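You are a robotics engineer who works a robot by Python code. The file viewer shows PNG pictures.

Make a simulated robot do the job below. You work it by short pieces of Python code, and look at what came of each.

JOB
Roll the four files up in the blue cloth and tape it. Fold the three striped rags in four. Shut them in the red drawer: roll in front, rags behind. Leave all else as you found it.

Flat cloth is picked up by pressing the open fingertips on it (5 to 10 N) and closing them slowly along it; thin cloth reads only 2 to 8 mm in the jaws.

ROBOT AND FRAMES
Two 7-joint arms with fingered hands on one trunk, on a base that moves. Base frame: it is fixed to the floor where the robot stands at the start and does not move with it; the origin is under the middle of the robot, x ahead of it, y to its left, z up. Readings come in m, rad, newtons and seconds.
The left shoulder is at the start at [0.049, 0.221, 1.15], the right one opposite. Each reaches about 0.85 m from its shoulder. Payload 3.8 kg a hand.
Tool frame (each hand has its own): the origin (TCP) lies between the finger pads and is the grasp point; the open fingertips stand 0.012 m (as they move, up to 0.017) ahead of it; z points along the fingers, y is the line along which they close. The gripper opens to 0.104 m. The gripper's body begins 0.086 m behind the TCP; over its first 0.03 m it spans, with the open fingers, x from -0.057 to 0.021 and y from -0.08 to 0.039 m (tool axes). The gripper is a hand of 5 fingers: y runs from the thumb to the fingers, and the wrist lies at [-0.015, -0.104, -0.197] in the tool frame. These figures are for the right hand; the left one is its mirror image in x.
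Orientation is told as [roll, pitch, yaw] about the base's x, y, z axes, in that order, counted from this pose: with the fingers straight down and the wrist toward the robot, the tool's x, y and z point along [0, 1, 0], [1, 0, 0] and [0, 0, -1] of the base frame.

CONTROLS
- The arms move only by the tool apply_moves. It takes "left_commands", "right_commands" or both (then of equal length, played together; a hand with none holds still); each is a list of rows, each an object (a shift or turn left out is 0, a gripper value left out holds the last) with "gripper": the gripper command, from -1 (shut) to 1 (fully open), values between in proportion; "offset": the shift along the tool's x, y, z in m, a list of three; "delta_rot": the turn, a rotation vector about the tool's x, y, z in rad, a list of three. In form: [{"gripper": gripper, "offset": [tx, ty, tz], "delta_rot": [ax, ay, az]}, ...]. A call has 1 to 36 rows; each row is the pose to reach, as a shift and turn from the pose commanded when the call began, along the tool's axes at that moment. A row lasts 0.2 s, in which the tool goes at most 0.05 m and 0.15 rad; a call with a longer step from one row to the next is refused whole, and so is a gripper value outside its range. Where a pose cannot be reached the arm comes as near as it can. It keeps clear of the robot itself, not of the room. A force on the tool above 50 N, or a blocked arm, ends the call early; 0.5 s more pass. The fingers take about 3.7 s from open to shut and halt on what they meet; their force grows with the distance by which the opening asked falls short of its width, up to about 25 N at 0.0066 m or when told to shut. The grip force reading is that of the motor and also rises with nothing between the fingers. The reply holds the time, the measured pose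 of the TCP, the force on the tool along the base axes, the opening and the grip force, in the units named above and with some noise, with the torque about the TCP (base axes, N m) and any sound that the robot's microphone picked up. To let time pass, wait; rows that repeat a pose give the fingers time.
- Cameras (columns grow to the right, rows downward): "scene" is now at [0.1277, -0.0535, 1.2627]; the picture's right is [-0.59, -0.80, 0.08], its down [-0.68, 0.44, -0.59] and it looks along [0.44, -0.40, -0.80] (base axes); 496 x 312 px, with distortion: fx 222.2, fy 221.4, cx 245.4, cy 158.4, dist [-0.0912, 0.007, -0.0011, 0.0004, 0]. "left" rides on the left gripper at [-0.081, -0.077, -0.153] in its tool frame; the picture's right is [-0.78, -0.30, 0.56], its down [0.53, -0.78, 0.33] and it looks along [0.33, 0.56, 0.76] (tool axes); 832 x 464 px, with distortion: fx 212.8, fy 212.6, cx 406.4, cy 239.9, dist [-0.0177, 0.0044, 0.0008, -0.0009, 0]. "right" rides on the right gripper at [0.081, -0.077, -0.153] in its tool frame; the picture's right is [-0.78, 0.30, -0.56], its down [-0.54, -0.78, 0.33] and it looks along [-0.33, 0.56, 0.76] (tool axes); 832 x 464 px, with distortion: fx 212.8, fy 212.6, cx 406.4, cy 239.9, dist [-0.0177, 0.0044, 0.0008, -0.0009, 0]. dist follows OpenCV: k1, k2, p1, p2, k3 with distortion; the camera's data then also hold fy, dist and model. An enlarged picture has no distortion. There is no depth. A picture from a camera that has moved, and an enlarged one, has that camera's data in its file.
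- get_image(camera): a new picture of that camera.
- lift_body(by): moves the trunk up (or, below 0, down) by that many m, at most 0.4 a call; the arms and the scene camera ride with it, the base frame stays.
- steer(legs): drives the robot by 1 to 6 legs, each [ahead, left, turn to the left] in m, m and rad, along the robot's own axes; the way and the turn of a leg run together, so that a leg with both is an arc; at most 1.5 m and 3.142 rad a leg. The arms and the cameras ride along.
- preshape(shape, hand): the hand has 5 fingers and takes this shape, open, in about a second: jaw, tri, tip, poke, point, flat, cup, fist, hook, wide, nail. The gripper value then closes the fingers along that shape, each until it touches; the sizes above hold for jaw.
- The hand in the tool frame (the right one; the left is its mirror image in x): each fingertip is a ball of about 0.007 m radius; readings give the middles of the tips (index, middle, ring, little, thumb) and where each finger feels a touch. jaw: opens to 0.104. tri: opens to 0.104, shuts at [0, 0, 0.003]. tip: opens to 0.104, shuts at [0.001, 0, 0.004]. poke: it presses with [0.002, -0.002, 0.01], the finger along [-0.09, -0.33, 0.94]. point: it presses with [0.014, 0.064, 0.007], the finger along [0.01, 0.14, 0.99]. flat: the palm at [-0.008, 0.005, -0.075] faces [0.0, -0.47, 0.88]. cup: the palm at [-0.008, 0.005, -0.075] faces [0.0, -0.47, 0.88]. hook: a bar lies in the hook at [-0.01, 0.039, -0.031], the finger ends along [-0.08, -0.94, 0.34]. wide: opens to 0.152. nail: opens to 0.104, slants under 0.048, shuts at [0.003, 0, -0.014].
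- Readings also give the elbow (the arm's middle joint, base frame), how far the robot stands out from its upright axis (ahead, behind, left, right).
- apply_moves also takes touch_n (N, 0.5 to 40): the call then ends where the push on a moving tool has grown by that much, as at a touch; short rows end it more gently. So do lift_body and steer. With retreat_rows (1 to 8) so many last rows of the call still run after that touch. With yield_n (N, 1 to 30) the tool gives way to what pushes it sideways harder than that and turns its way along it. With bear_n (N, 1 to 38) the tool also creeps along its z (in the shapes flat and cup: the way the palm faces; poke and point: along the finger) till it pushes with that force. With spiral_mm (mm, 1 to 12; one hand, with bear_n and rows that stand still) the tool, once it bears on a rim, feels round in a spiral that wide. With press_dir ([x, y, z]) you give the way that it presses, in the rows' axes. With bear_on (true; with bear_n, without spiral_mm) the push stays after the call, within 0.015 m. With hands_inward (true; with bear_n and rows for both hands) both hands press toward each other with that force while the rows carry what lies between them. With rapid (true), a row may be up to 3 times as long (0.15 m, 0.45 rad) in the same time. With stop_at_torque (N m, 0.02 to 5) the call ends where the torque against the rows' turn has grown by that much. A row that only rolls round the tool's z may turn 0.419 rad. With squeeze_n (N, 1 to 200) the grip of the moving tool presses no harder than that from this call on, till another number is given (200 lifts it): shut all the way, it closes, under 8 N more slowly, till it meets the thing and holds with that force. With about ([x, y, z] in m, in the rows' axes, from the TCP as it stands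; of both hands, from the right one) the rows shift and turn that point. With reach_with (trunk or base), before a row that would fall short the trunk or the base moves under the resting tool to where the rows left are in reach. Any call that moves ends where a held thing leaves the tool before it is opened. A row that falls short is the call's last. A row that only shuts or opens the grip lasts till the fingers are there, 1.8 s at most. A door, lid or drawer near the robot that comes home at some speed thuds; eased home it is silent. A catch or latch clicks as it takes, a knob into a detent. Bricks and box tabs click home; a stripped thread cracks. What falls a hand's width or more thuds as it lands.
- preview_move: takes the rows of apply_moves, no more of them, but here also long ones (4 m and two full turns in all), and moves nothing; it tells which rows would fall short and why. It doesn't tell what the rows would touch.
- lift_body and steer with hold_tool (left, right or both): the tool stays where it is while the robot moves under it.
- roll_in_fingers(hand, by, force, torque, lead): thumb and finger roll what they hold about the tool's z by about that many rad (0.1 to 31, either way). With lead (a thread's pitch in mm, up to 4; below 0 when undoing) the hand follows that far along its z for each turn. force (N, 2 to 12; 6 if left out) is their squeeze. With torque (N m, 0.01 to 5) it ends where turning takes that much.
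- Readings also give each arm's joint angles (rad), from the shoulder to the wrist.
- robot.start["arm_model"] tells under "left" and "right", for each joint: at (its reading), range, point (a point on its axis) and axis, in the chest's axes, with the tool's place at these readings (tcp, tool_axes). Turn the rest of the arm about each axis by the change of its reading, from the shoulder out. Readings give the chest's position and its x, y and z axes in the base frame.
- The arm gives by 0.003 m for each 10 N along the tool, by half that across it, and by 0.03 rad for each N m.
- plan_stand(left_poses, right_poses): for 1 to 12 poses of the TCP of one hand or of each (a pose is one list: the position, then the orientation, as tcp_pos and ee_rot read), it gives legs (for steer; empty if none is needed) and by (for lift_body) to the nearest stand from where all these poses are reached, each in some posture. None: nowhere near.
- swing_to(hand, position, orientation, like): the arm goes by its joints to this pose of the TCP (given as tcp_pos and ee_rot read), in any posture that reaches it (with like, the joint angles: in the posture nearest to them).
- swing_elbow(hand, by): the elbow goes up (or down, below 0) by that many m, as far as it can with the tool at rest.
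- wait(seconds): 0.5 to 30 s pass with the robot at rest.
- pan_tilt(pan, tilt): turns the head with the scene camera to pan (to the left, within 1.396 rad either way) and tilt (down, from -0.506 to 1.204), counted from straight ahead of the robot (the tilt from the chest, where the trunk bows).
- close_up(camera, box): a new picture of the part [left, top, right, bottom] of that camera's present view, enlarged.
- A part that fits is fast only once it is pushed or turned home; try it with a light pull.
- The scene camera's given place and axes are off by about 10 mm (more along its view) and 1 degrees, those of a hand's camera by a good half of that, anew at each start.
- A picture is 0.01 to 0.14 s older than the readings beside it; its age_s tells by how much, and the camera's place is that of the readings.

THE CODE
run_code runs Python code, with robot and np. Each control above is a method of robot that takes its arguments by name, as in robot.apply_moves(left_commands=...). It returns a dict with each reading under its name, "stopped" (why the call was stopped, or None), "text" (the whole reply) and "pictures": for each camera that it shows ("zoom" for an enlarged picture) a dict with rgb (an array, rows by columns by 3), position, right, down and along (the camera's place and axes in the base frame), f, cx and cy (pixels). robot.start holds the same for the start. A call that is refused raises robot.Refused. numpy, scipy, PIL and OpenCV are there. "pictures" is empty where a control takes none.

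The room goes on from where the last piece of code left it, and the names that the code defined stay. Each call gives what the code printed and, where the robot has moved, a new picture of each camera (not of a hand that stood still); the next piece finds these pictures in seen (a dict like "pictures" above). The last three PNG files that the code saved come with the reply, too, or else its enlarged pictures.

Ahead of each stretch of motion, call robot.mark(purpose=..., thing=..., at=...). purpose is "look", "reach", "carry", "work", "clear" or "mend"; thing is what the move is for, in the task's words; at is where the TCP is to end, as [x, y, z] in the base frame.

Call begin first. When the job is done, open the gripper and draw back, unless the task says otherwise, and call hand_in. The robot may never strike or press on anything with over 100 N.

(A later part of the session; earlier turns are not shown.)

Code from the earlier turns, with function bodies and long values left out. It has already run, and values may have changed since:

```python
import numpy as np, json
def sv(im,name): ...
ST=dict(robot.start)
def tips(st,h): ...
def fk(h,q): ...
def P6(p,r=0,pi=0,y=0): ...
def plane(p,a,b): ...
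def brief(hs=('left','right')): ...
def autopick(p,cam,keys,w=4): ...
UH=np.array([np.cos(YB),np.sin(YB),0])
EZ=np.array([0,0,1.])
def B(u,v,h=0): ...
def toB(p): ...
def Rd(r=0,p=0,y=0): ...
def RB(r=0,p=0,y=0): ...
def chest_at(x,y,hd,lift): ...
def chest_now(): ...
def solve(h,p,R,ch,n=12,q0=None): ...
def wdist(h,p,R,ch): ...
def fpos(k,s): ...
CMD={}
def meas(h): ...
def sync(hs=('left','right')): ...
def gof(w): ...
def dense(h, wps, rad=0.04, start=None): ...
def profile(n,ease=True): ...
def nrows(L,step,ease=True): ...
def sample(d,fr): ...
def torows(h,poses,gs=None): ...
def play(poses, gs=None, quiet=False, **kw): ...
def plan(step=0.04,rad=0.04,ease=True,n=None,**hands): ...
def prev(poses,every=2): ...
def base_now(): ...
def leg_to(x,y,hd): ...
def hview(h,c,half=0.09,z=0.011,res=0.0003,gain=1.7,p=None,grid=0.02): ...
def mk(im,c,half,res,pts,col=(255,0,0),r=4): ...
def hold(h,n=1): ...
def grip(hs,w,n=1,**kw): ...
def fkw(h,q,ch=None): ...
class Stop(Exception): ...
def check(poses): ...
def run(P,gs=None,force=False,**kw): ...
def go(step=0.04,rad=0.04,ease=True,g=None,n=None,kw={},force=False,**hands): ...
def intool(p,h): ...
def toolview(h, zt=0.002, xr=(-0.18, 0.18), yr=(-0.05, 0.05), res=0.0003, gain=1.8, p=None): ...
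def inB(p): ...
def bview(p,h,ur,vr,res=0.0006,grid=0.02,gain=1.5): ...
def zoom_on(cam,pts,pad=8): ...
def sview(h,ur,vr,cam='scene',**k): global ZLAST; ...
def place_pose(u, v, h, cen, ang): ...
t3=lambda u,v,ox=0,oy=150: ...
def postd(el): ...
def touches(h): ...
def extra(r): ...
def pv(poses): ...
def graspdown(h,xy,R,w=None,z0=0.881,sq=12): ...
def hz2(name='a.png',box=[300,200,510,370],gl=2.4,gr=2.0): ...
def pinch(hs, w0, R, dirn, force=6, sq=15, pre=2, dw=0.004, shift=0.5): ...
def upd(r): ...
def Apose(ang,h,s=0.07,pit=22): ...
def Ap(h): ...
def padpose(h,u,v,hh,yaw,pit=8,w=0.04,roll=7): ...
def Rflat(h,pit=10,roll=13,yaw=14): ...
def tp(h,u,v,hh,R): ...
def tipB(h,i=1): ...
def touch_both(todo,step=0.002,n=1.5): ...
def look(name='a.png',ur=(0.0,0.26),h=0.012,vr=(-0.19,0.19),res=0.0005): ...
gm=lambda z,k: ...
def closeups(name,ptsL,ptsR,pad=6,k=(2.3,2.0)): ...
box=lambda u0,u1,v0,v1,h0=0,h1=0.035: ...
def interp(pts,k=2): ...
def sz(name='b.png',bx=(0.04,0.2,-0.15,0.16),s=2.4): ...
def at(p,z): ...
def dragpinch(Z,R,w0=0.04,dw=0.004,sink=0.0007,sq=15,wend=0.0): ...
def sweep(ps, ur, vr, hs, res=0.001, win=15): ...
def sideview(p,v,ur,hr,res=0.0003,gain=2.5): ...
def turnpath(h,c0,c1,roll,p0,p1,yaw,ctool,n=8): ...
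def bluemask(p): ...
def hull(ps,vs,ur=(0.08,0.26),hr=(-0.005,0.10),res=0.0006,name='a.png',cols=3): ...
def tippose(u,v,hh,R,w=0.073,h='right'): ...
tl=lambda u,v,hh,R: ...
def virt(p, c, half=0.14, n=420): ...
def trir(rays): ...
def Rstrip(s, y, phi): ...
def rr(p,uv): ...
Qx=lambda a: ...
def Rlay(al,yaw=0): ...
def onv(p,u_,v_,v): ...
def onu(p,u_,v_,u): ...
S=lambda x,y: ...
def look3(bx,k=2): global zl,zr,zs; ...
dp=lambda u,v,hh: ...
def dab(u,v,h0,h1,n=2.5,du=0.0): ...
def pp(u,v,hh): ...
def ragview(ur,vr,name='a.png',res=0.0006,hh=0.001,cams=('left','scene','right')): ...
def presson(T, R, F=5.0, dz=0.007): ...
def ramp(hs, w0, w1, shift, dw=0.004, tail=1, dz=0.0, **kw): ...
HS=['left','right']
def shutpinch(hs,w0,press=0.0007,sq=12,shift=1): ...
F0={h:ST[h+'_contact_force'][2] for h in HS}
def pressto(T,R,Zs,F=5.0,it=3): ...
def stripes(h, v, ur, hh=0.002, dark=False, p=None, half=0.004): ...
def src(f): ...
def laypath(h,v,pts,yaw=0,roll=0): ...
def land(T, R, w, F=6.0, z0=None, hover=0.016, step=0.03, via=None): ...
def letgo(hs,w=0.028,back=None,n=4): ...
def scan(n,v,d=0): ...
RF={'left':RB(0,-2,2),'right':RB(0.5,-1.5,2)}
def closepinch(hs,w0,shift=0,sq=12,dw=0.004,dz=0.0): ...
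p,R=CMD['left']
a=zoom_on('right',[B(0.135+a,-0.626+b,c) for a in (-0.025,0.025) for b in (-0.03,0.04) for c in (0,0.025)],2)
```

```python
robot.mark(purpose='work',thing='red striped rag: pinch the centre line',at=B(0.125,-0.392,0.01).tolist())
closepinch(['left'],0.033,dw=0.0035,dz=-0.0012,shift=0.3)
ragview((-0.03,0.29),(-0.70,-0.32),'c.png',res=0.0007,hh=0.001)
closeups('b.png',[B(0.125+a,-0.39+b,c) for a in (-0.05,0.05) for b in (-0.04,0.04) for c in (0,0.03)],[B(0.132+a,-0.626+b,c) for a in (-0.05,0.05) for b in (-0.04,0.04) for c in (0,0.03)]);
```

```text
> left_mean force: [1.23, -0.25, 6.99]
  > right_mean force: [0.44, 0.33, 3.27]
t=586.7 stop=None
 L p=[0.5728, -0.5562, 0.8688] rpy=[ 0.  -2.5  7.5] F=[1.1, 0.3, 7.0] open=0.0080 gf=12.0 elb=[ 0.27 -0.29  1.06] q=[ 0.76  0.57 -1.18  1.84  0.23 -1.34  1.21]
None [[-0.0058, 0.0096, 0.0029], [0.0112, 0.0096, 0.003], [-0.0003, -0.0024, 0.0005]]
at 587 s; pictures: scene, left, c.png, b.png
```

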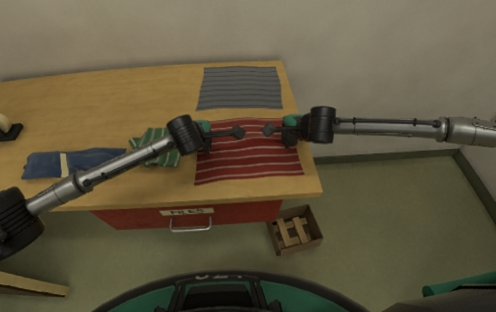

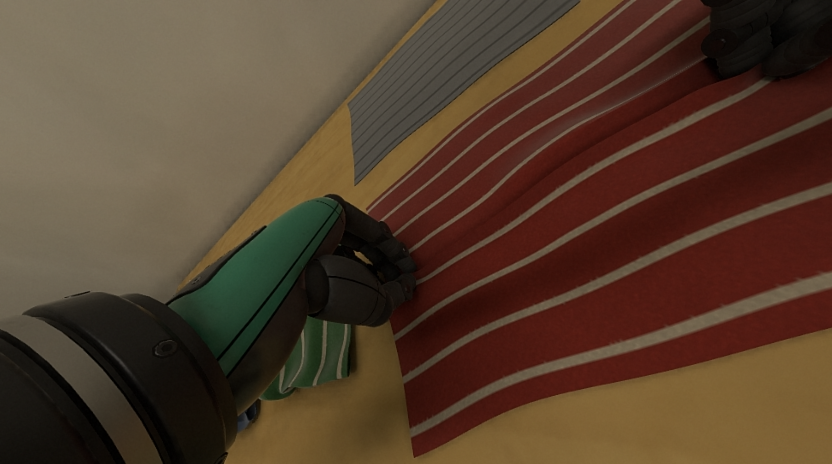

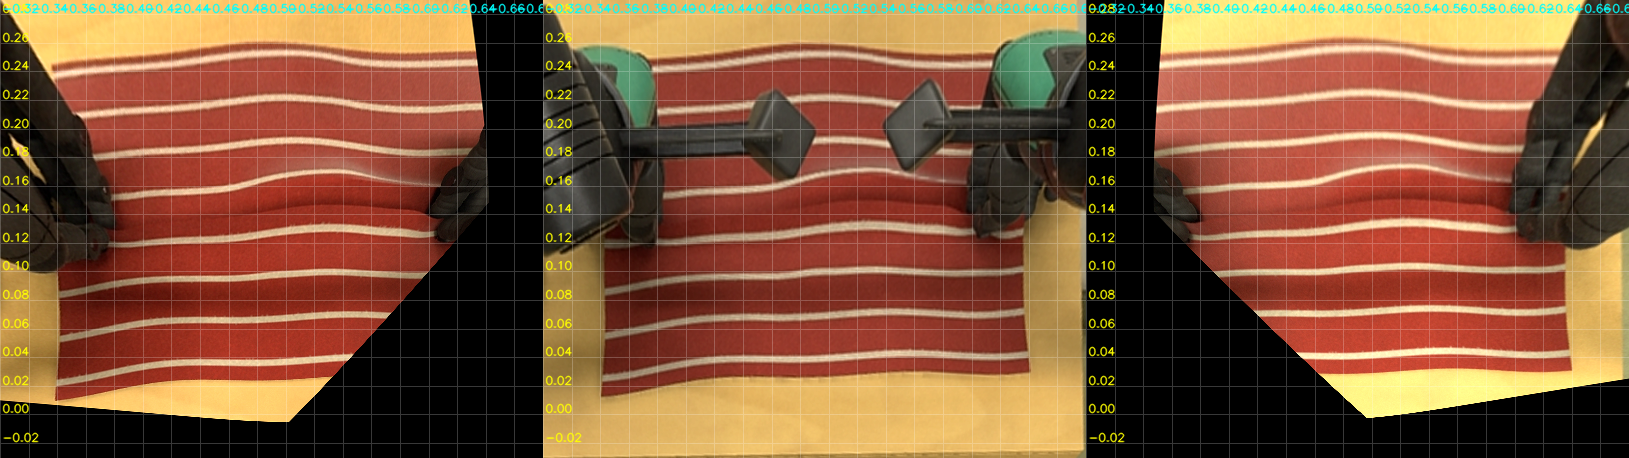

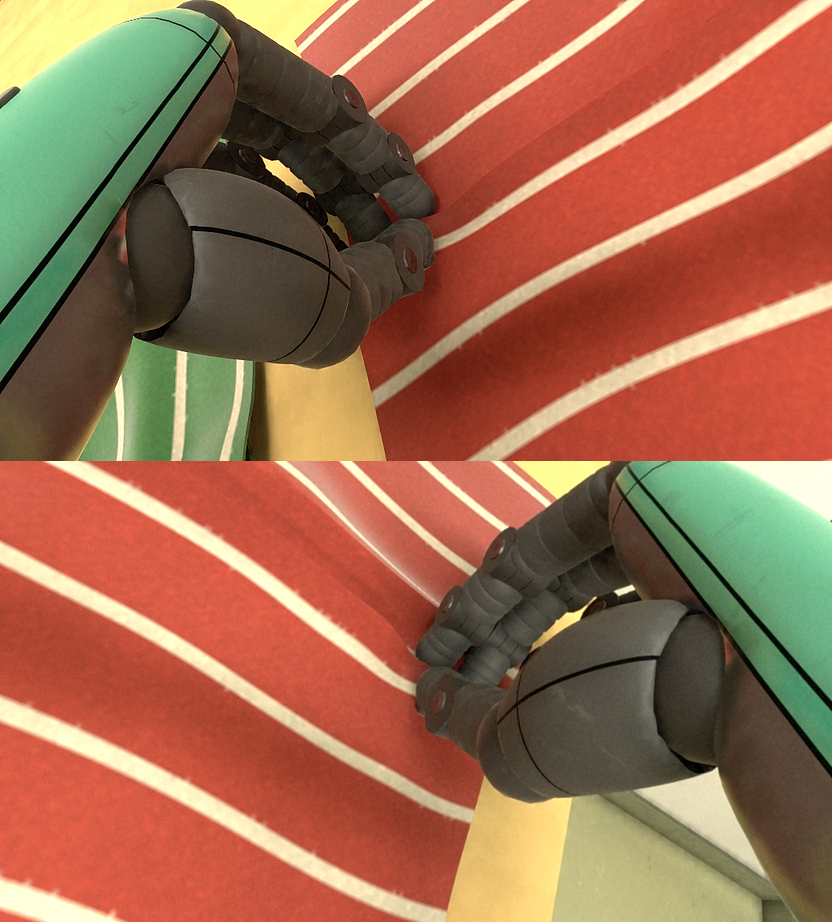

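```python
robot.mark(purpose='work',thing='red striped rag: first fold, lift its centre line',at=B(0.13,-0.51,0.03).tolist())
r=go(step=0.005,left=[(at(CMD['left'][0],0.886),CMD['left'][1])],right=[(at(CMD['right'][0],0.888),CMD['right'][1])])
brief()
for h in HS: print(ST[h+'_touch'], np.round((tips(ST,h)[[0,1,4]]-np.array(ST[h+'_tcp_pos']))@meas(h)[1],4).tolist())
ragview((-0.03,0.29),(-0.70,-0.32),'c.png',res=0.0007,hh=0.001)
closeups('b.png',[B(0.125+a,-0.39+b,c) for a in (-0.05,0.05) for b in (-0.04,0.04) for c in (0,0.03)],[B(0.132+a,-0.626+b,c) for a in (-0.05,0.05) for b in (-0.04,0.04) for c in (0,0.03)]);
```

```text
t=588.3 stop=None
 L p=[0.5725, -0.5557, 0.8861] rpy=[ 0.2 -2.1  7.5] F=[0.1, -0.4, 0.3] open=0.0078 gf=12.0 elb=[ 0.27 -0.29  1.07] q=[ 0.78  0.58 -1.16  1.88  0.26 -1.39  1.19]
 R p=[0.6055, -0.7878, 0.8878] rpy=[ 0.4 -1.8  7.1] F=[-0.1, 0.0, -0.4] open=0.0046 gf=12.2 elb=[ 0.35 -1.08  1.21] q=[ 1.42  0.95 -1.86  1.94  0.56 -0.94  1.39]
None [[-0.0058, 0.0096, 0.0029], [0.0111, 0.0088, 0.0019], [-0.0003, -0.0024, 0.0005]]
None [[0.0048, 0.0106, 0.0045], [-0.0111, 0.0072, 0.0037], [0.0011, -0.0029, 0.0013]]
at 588 s; pictures: scene, right, left, c.png, b.png
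```

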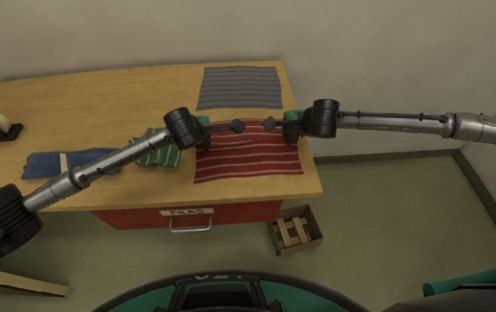

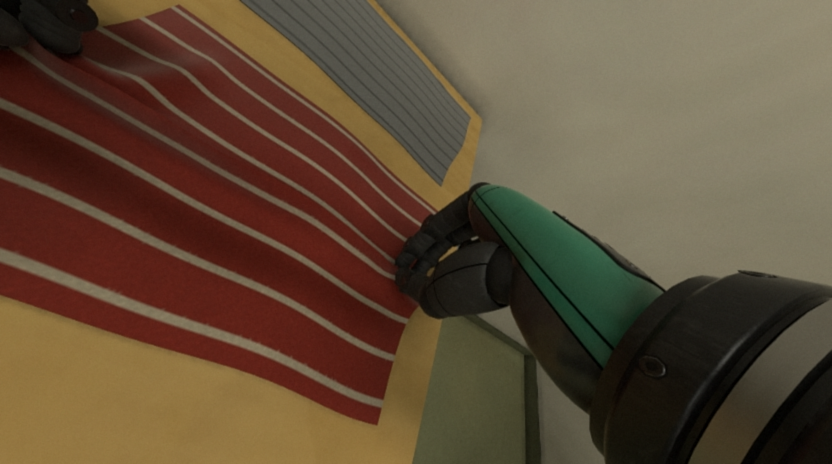

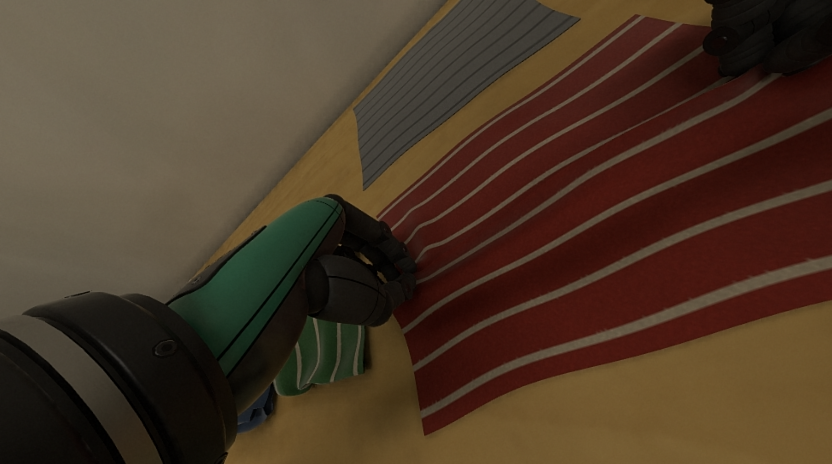

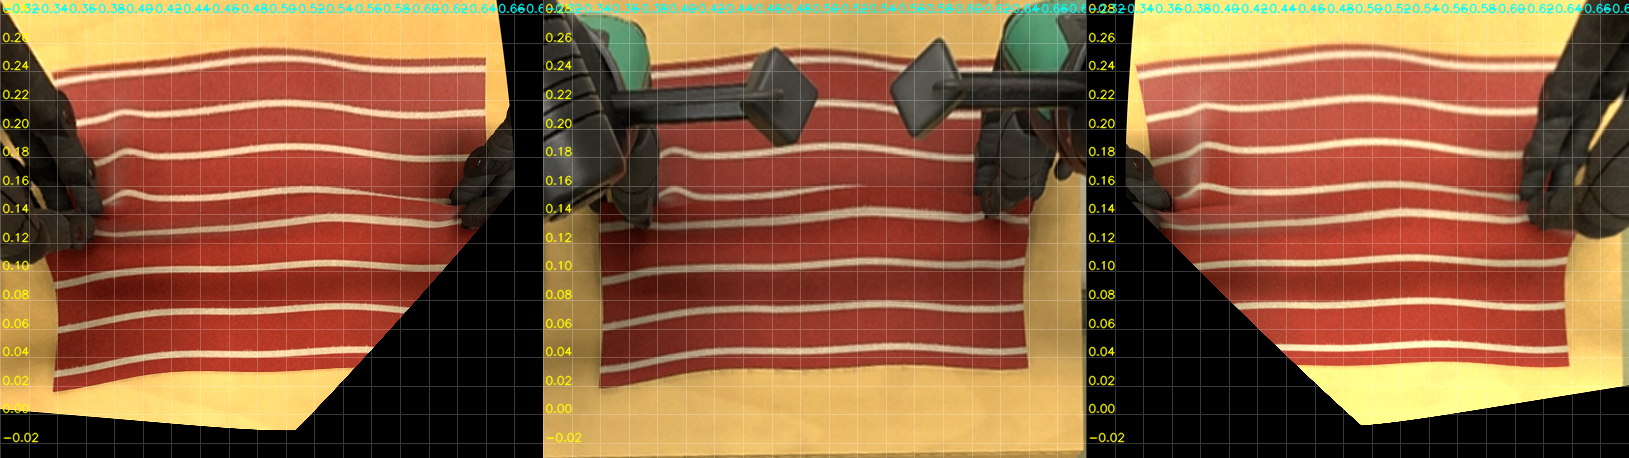

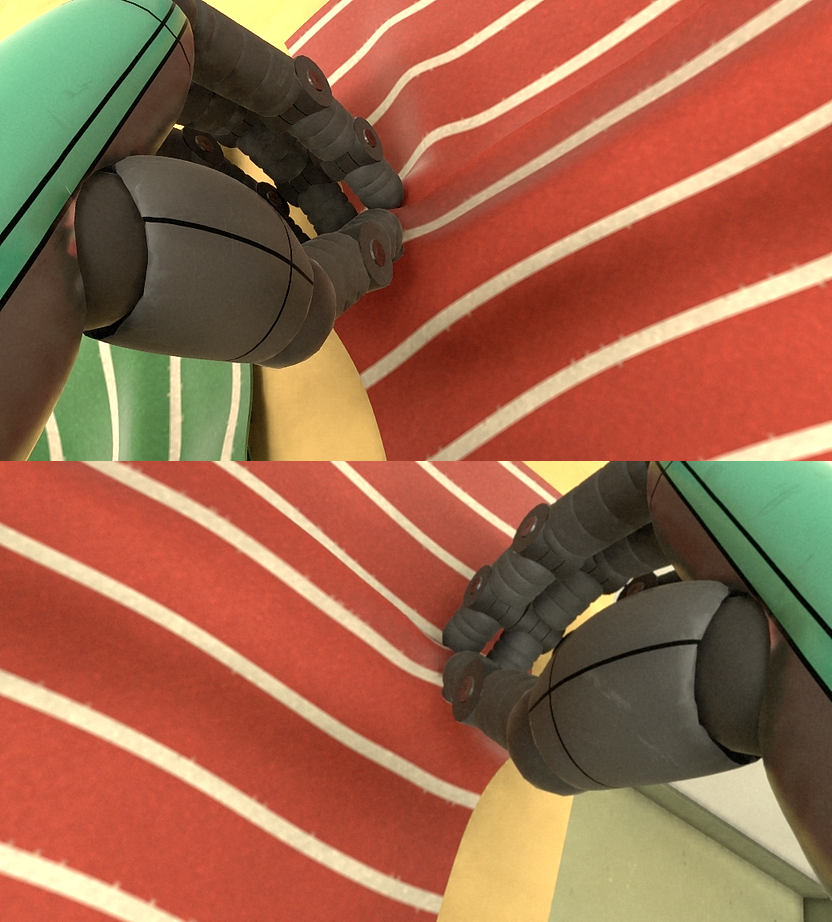

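```python
robot.mark(purpose='work',thing='red striped rag: first fold, lift till both halves hang',at=B(0.2,-0.51,0.14).tolist())
pL,RL=CMD['left'];pR,RR=CMD['right']
PL=[(B(0.125,-0.392,0.10),RL),(B(0.20,-0.392,0.14),RB(0,-6,1))]
PR=[(B(0.133,-0.627,0.103),RR),(B(0.203,-0.629,0.143),RB(0,-6,1))]
r=go(step=0.016,left=PL,right=PR)
brief()
bx=[B(u,v,h) for u in (0.13,0.27) for v in (-0.68,-0.34) for h in (0,0.16)]
look3(bx)
```

```text
t=591.4 stop=None
 L p=[0.6507, -0.5489, 0.9977] rpy=[-0.2 -5.9  6.5] F=[0.2, -0.4, 0.2] open=0.0078 gf=12.4 elb=[ 0.32 -0.3   1.11] q=[ 1.02  0.5  -1.06  1.75  0.44 -1.44  1.03]
 R p=[0.6758, -0.784, 1.0015] rpy=[-0.1 -6.2  6.2] F=[-0.2, 0.3, -0.5] open=0.0046 gf=12.1 elb=[ 0.36 -1.07  1.25] q=[ 1.61  0.91 -1.75  1.85  0.81 -1.01  1.19]
at 592 s; pictures: scene, right, left, a.png, b.png
```

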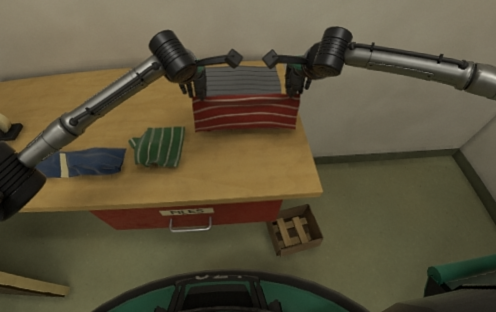

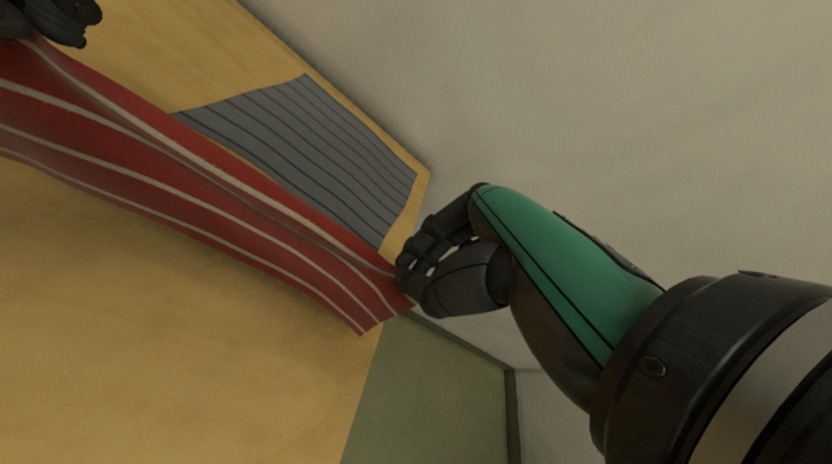

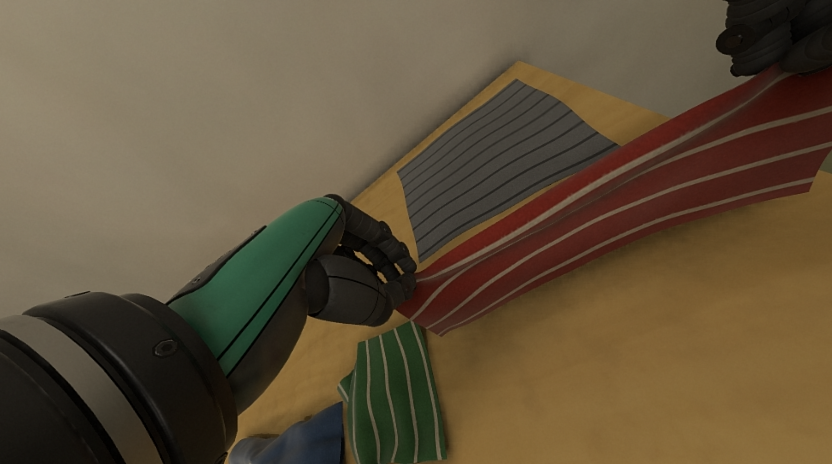

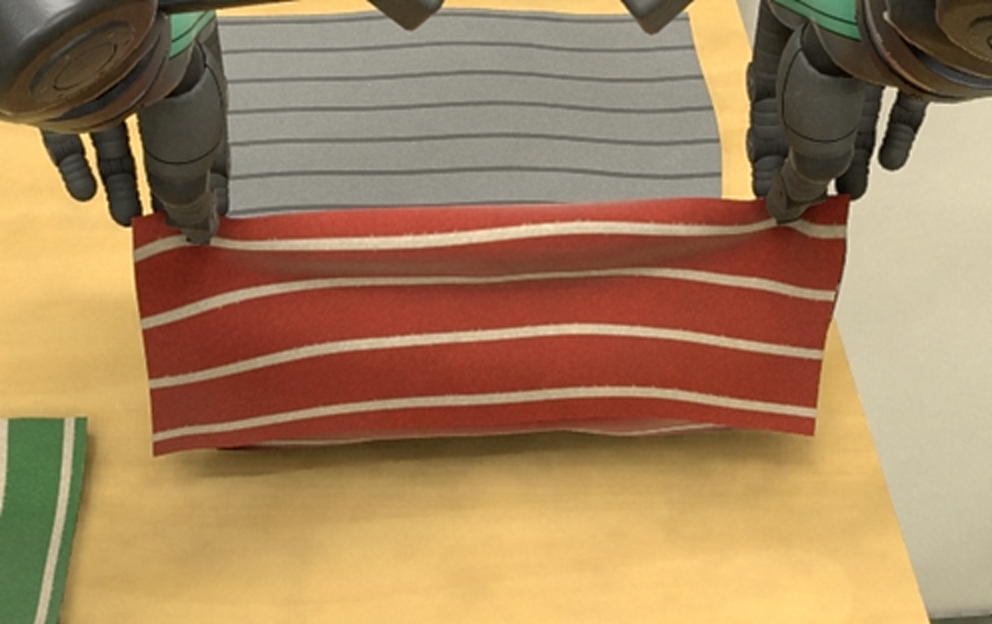

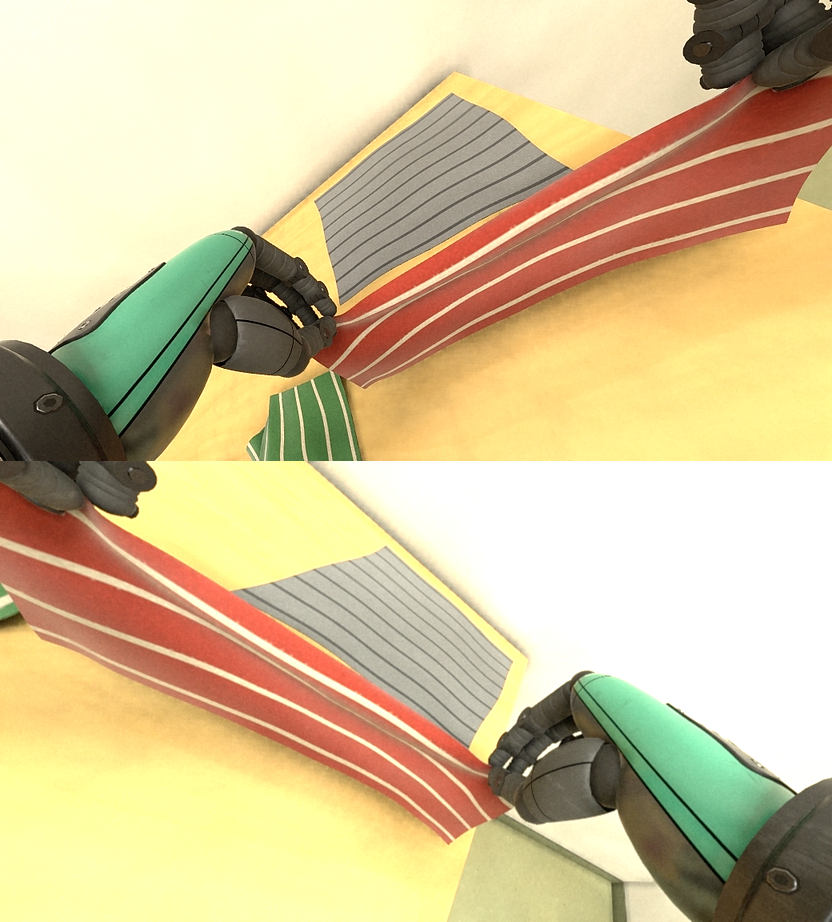

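```python
robot.mark(purpose='work',thing='red striped rag: first fold, lay it down doubled',at=B(0.08,-0.51,0.02).tolist())
pts=[(0.25,0.165,-7),(0.245,0.135,-9),(0.215,0.10,-13),(0.17,0.066,-19),(0.12,0.038,-25),(0.075,0.02,-30)]
r=go(step=0.018,rad=0.02,left=laypath('left',-0.392,pts,yaw=0),right=laypath('right',-0.629,pts,yaw=0))
brief()
ragview((0.0,0.28),(-0.70,-0.32),'c.png',res=0.0007,hh=0.003)
bx=[B(u,v,h) for u in (0.03,0.25) for v in (-0.68,-0.34) for h in (0,0.04)]
look3(bx)
```

```text
t=596.2 stop=None
 L p=[0.5266, -0.56, 0.8779] rpy=[  0.1 -30.1   5.4] F=[0.4, -0.6, 1.0] open=0.0078 gf=12.2 elb=[ 0.21 -0.27  1.04] q=[ 0.54  0.7  -1.34  2.06 -0.54 -1.3   1.53]
 R p=[0.5484, -0.7959, 0.8809] rpy=[ -0.3 -30.3   5.3] F=[-0.2, 0.4, -0.3] open=0.0046 gf=11.9 elb=[ 0.3  -1.11  1.16] q=[ 1.11  1.06 -1.94  2.18 -0.46 -1.22  1.94]
at 596 s; pictures: scene, right, left, c.png, a.png, b.png
```

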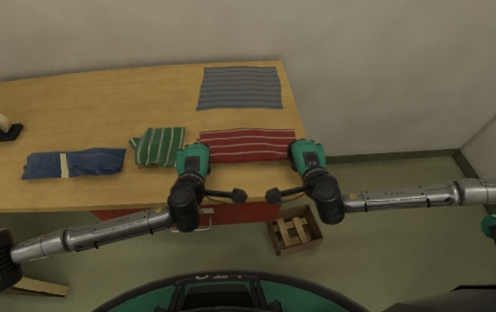

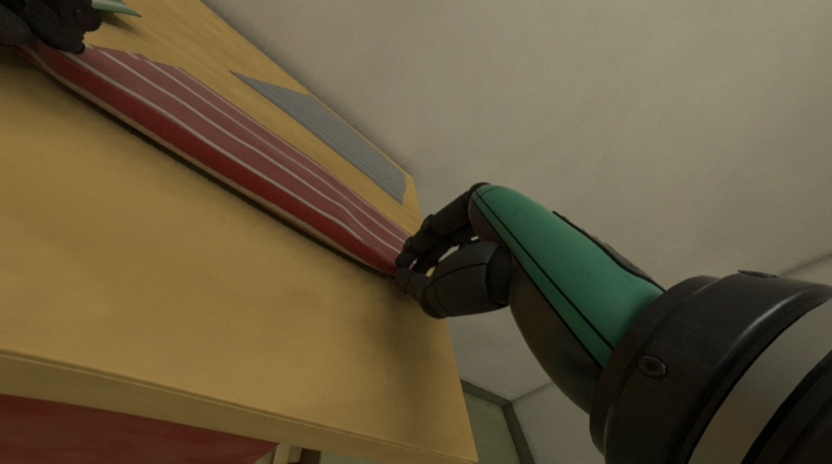

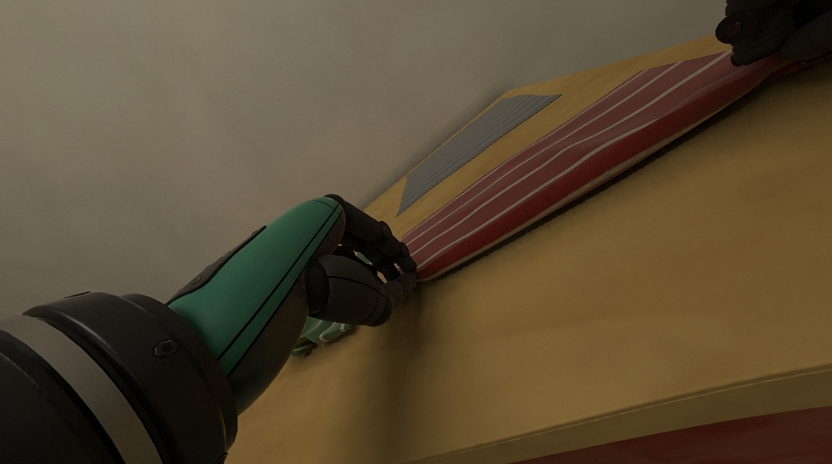

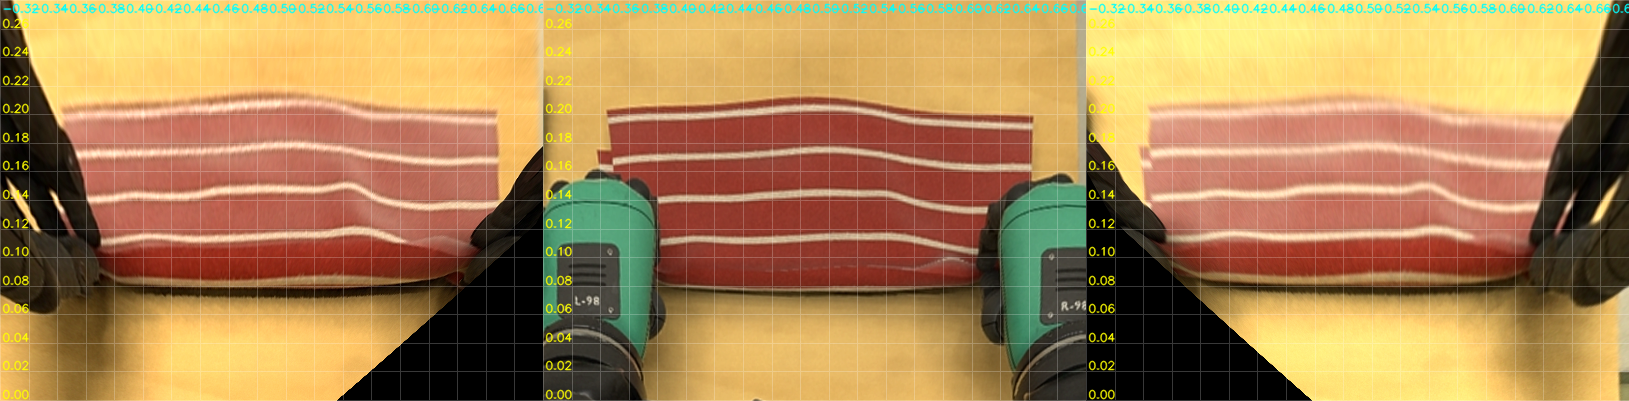

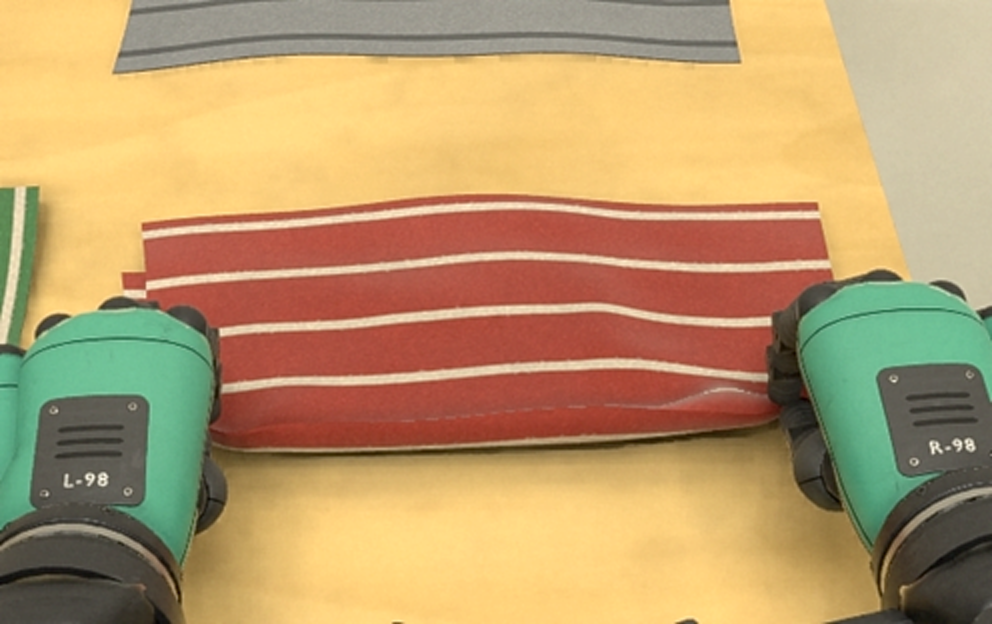

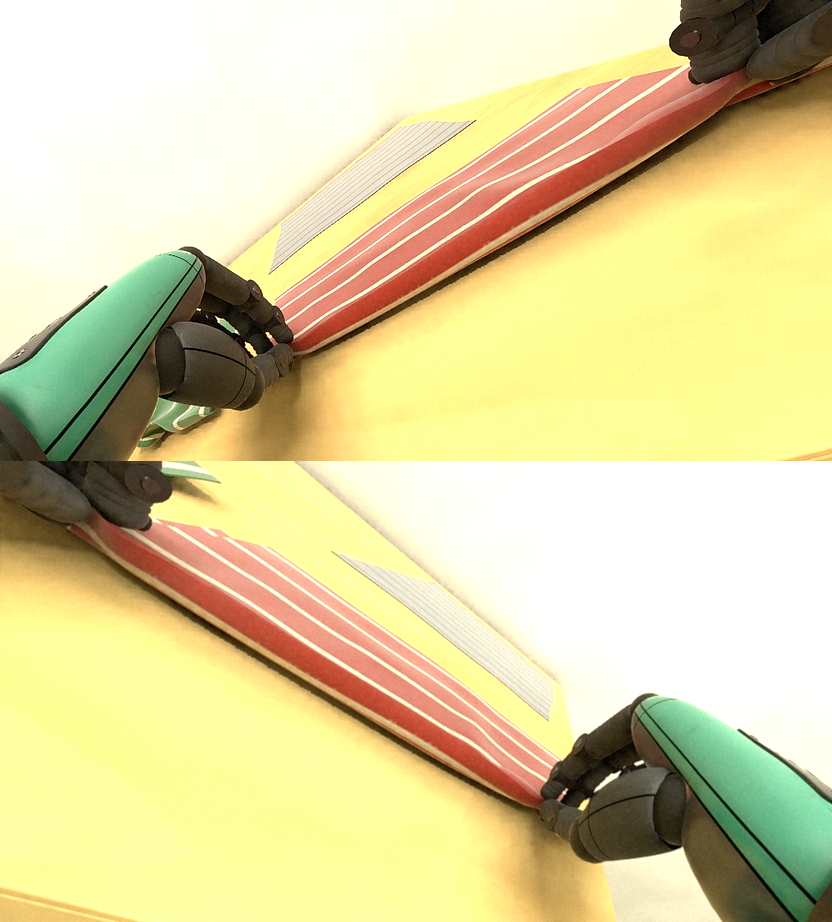

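```python
robot.mark(purpose='clear',thing='red striped rag: let go of the first fold',at=B(0.05,-0.5,0.03).tolist())
letgo(HS,n=3)
robot.mark(purpose='reach',thing='red striped rag: second fold',at=B(0.138,-0.52,0.075).tolist())
pL,RL=CMD['left'];pR,RR=CMD['right']
r=go(step=0.03,left=[(pL-UH*0.003+EZ*0.035,RB(0,-25,0)),(B(0.075,-0.34,0.10),RB(0,-15,-10)),(B(0.09,-0.28,0.12),RB(0,-15,-20))],
     right=[(pR-UH*0.003+EZ*0.035,RB(0,-22,0)),(B(0.10,-0.60,0.09),RB(0,-10,30)),(B(0.138,-0.52,0.075),RB(0.5,-1.5,90))],g={'left':0.03,'right':0.04})
brief()
ragview((0.02,0.26),(-0.70,-0.32),'c.png',res=0.0007,hh=0.004)
bx=[B(u,v,h) for u in (0.05,0.22) for v in (-0.68,-0.34) for h in (0,0.04)]
look3(bx)
```

```text
t=602.6 stop=None
 L p=[0.5312, -0.4471, 0.9782] rpy=[  0.3 -15.2 -14.6] F=[0.3, -0.3, 0.5] open=0.0287 gf=0.1 elb=[ 0.16 -0.16  1.18] q=[ 0.76  1.28 -1.06  2.29  0.49 -0.81  0.94]
 R p=[0.6012, -0.6809, 0.9326] rpy=[ 0.3 -1.3 94.9] F=[0.0, -0.2, -0.3] open=0.0389 gf=0.0 elb=[ 0.4  -1.01  1.22] q=[ 1.53  0.65 -1.81  1.42  2.16 -0.86 -1.09]
at 603 s; pictures: scene, right, left, c.png, a.png, b.png
```

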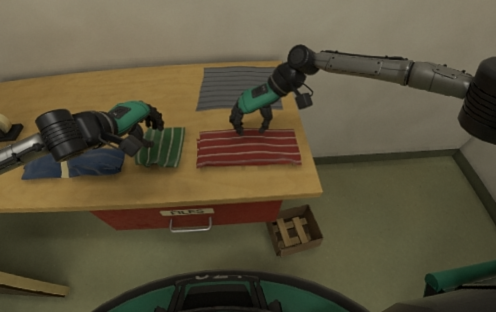

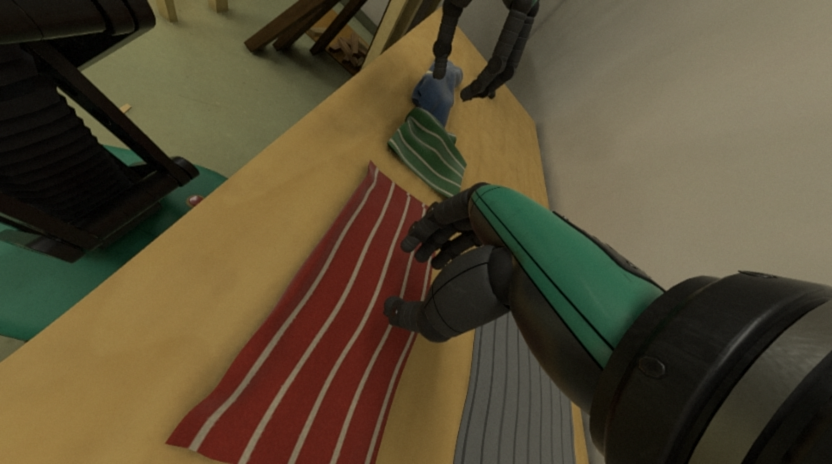

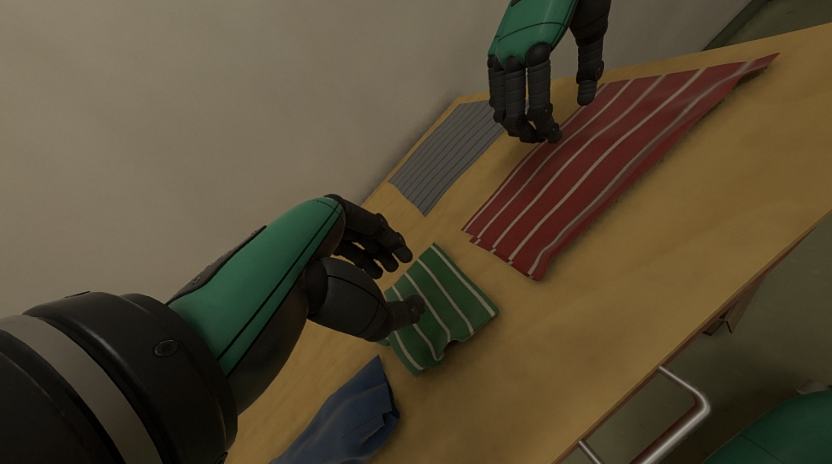

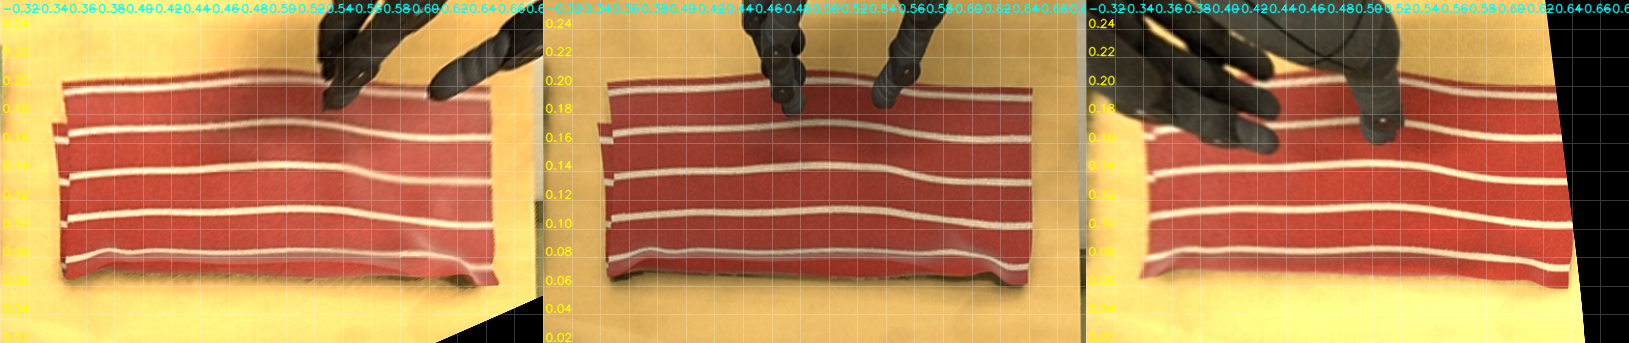

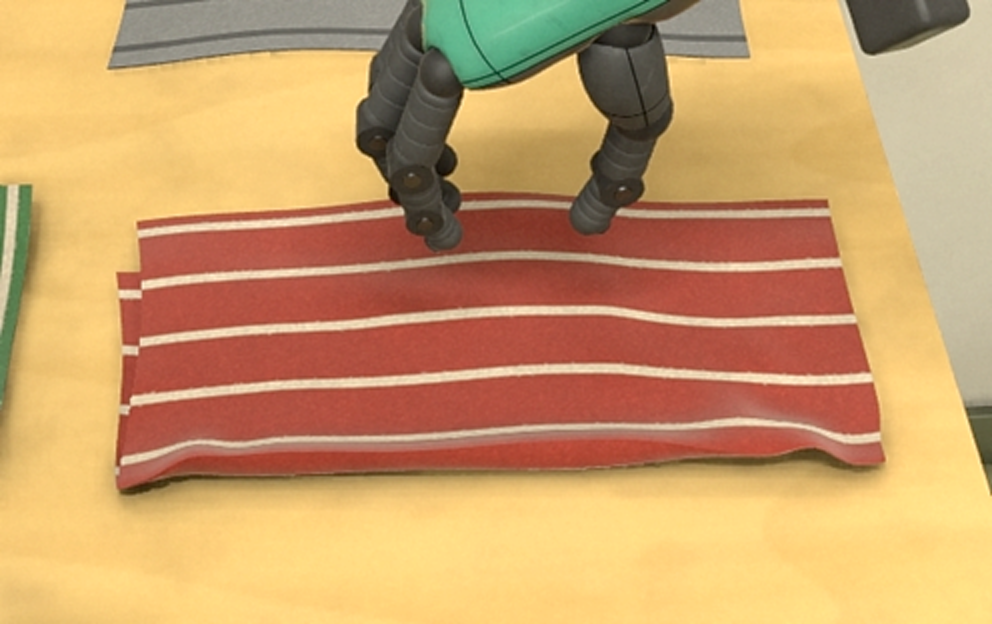

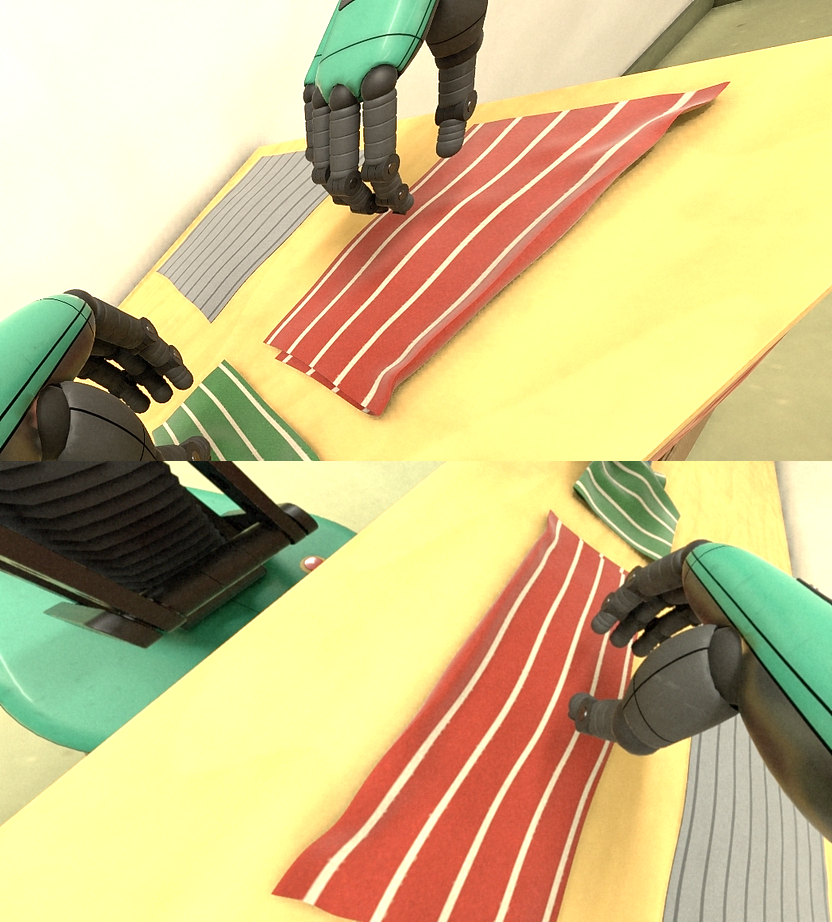

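```python
robot.mark(purpose='reach',thing='red striped rag: middle of the doubled rag',at=B(0.127,-0.509,0.014).tolist())
R2={'right':RB(0.5,-1.0,90)}
Zs=land({'right':(0.127,-0.509)},R2,0.04,F=7.0,hover=0.012)
robot.mark(purpose='work',thing='red striped rag: pinch the middle for the second fold',at=B(0.127,-0.509,0.012).tolist())
closepinch(['right'],0.04,dz=-0.001)
ragview((0.02,0.26),(-0.70,-0.32),'c.png',res=0.0007,hh=0.004)
bx=[B(u,v,h) for u in (0.06,0.21) for v in (-0.60,-0.42) for h in (0,0.04)]
look3(bx)
```

```text
> stopped in row 6 (right hand): the force on the tool changed by as much as was asked; the commanded pose now lies on the row's line, as far along as the tool got
{'right': 0.9} {'right': np.float64(0.8732)}
{'right': 6.0} {'right': np.float64(0.8707)}
t=606.2 stop=None
 R p=[0.5891, -0.6715, 0.8735] rpy=[ 0.3 -0.7 94.8] F=[0.4, -0.5, 5.8] open=0.0377 gf=0.1 elb=[ 0.41 -1.    1.2 ] q=[ 1.43  0.59 -1.84  1.37  2.13 -0.78 -1.12]
None [[0.1203, -0.4821, 0.0119], [0.139, -0.482, 0.0119], [0.154, -0.4821, 0.0158], [0.1271, -0.5362, 0.0113]]
  > left_mean force: [0.14, -0.22, 0.41]
  > right_mean force: [0.21, 1.11, 4.45]
t=609.1 stop=None
 R p=[0.5889, -0.671, 0.8718] rpy=[ 0.4 -1.  94.8] F=[0.3, 1.4, 4.9] open=0.0121 gf=12.0 elb=[ 0.4 -1.   1.2] q=[ 1.42  0.59 -1.83  1.36  2.13 -0.77 -1.13]
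None [[0.0061, 0.0126, 0.0027], [-0.0108, 0.0129, 0.003], [0.0005, -0.0031, 0.0004]]
at 609 s; pictures: scene, right, c.png, a.png, b.png
```

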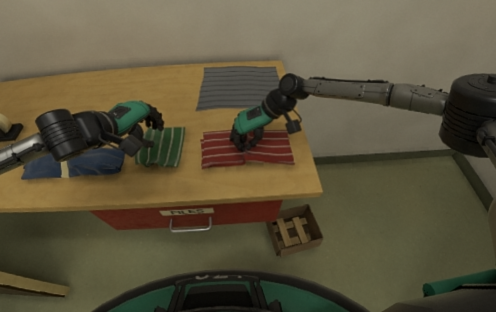

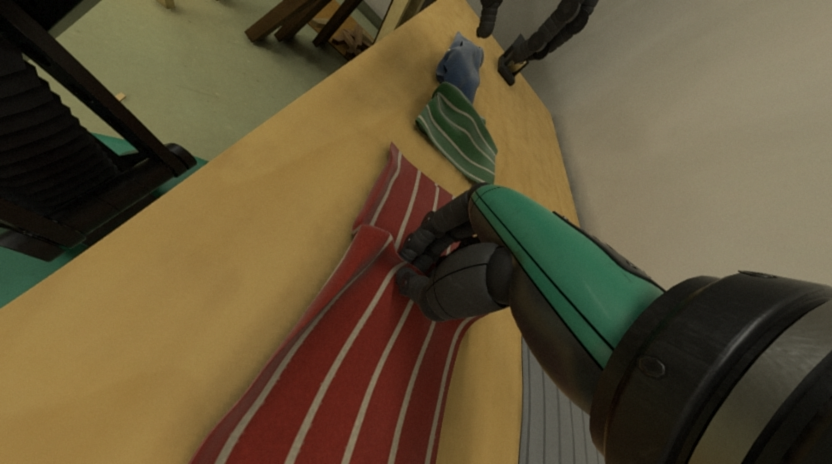

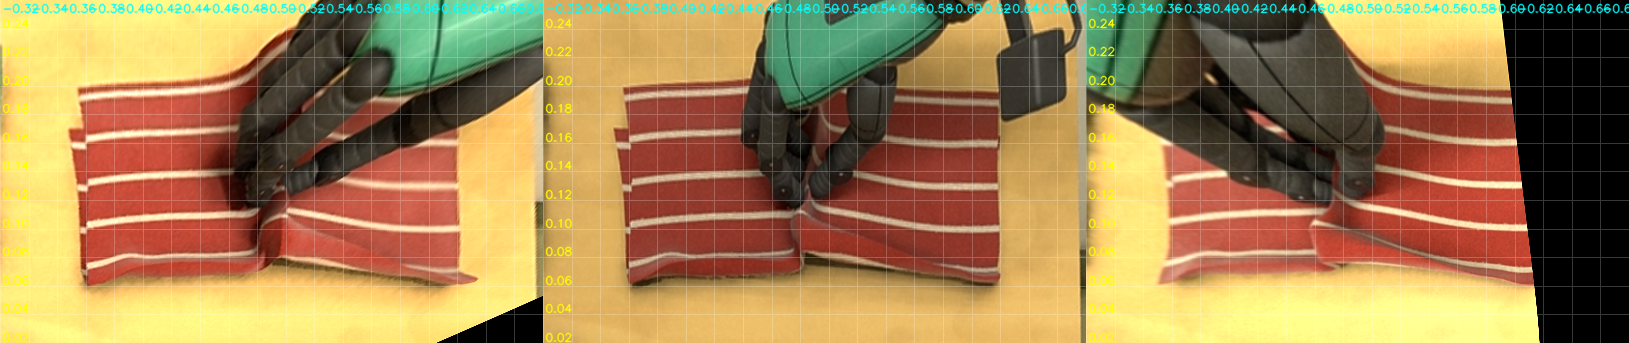

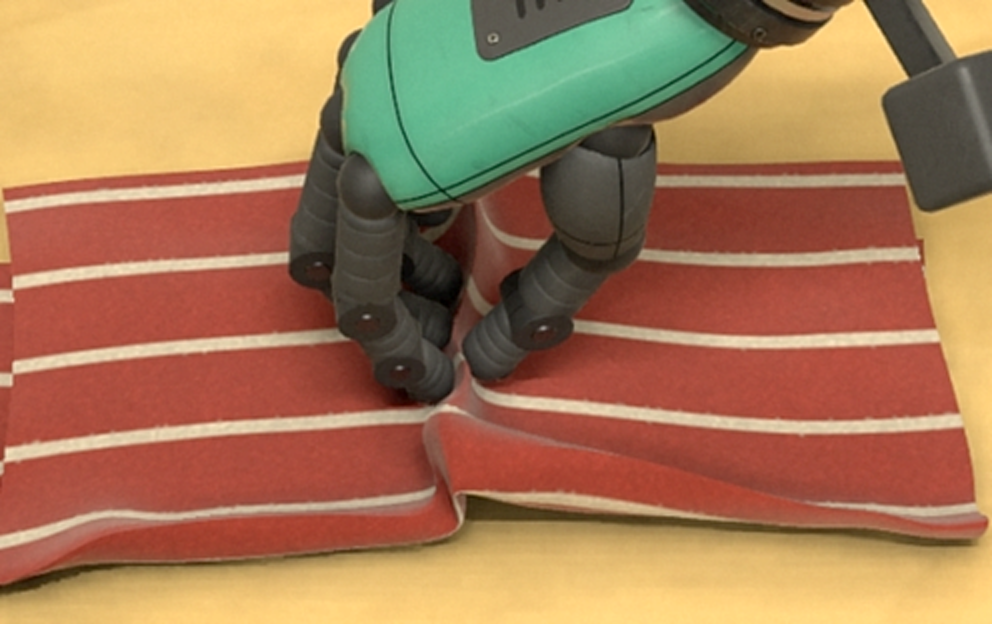

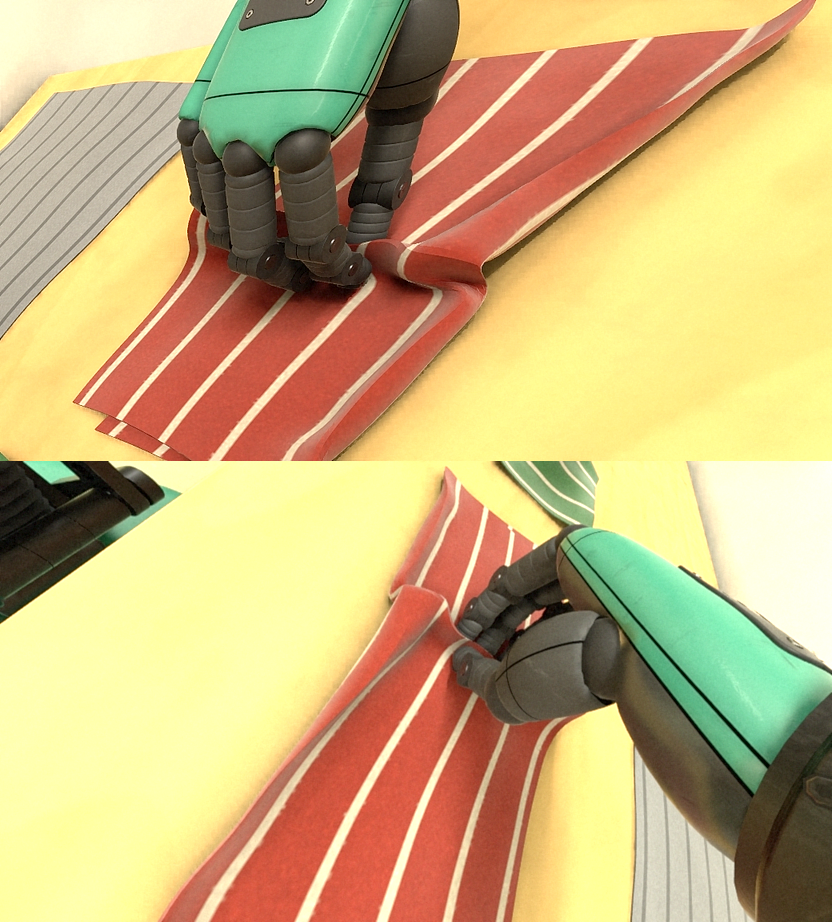

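```python
robot.mark(purpose='work',thing='red striped rag: second fold, lift its middle',at=B(0.2,-0.44,0.18).tolist())
p,R=CMD['right']
r=go(step=0.01,ease=False,right=[(p+EZ*0.035,R)])
if not r['stopped'] and ST['right_opening']>0.008:
    r=go(step=0.022,right=[(B(0.127,-0.507,0.15),R),(B(0.165,-0.475,0.182),RB(0,-4,50)),(B(0.205,-0.44,0.182),RB(0,-6,0))])
brief(['right'])
bx=[B(u,v,h) for u in (0.14,0.27) for v in (-0.53,-0.36) for h in (0.0,0.19)]
look3(bx)
```

```text
t=617.0 stop=None
 R p=[0.6598, -0.5967, 1.0393] rpy=[-0.1 -6.5  5.2] F=[-0.1, 0.0, -0.5] open=0.0100 gf=11.9 elb=[ 0.42 -0.91  1.34] q=[ 1.98  0.27 -2.08  1.62  1.09 -1.02  1.59]
at 618 s; pictures: scene, right, a.png, b.png
```

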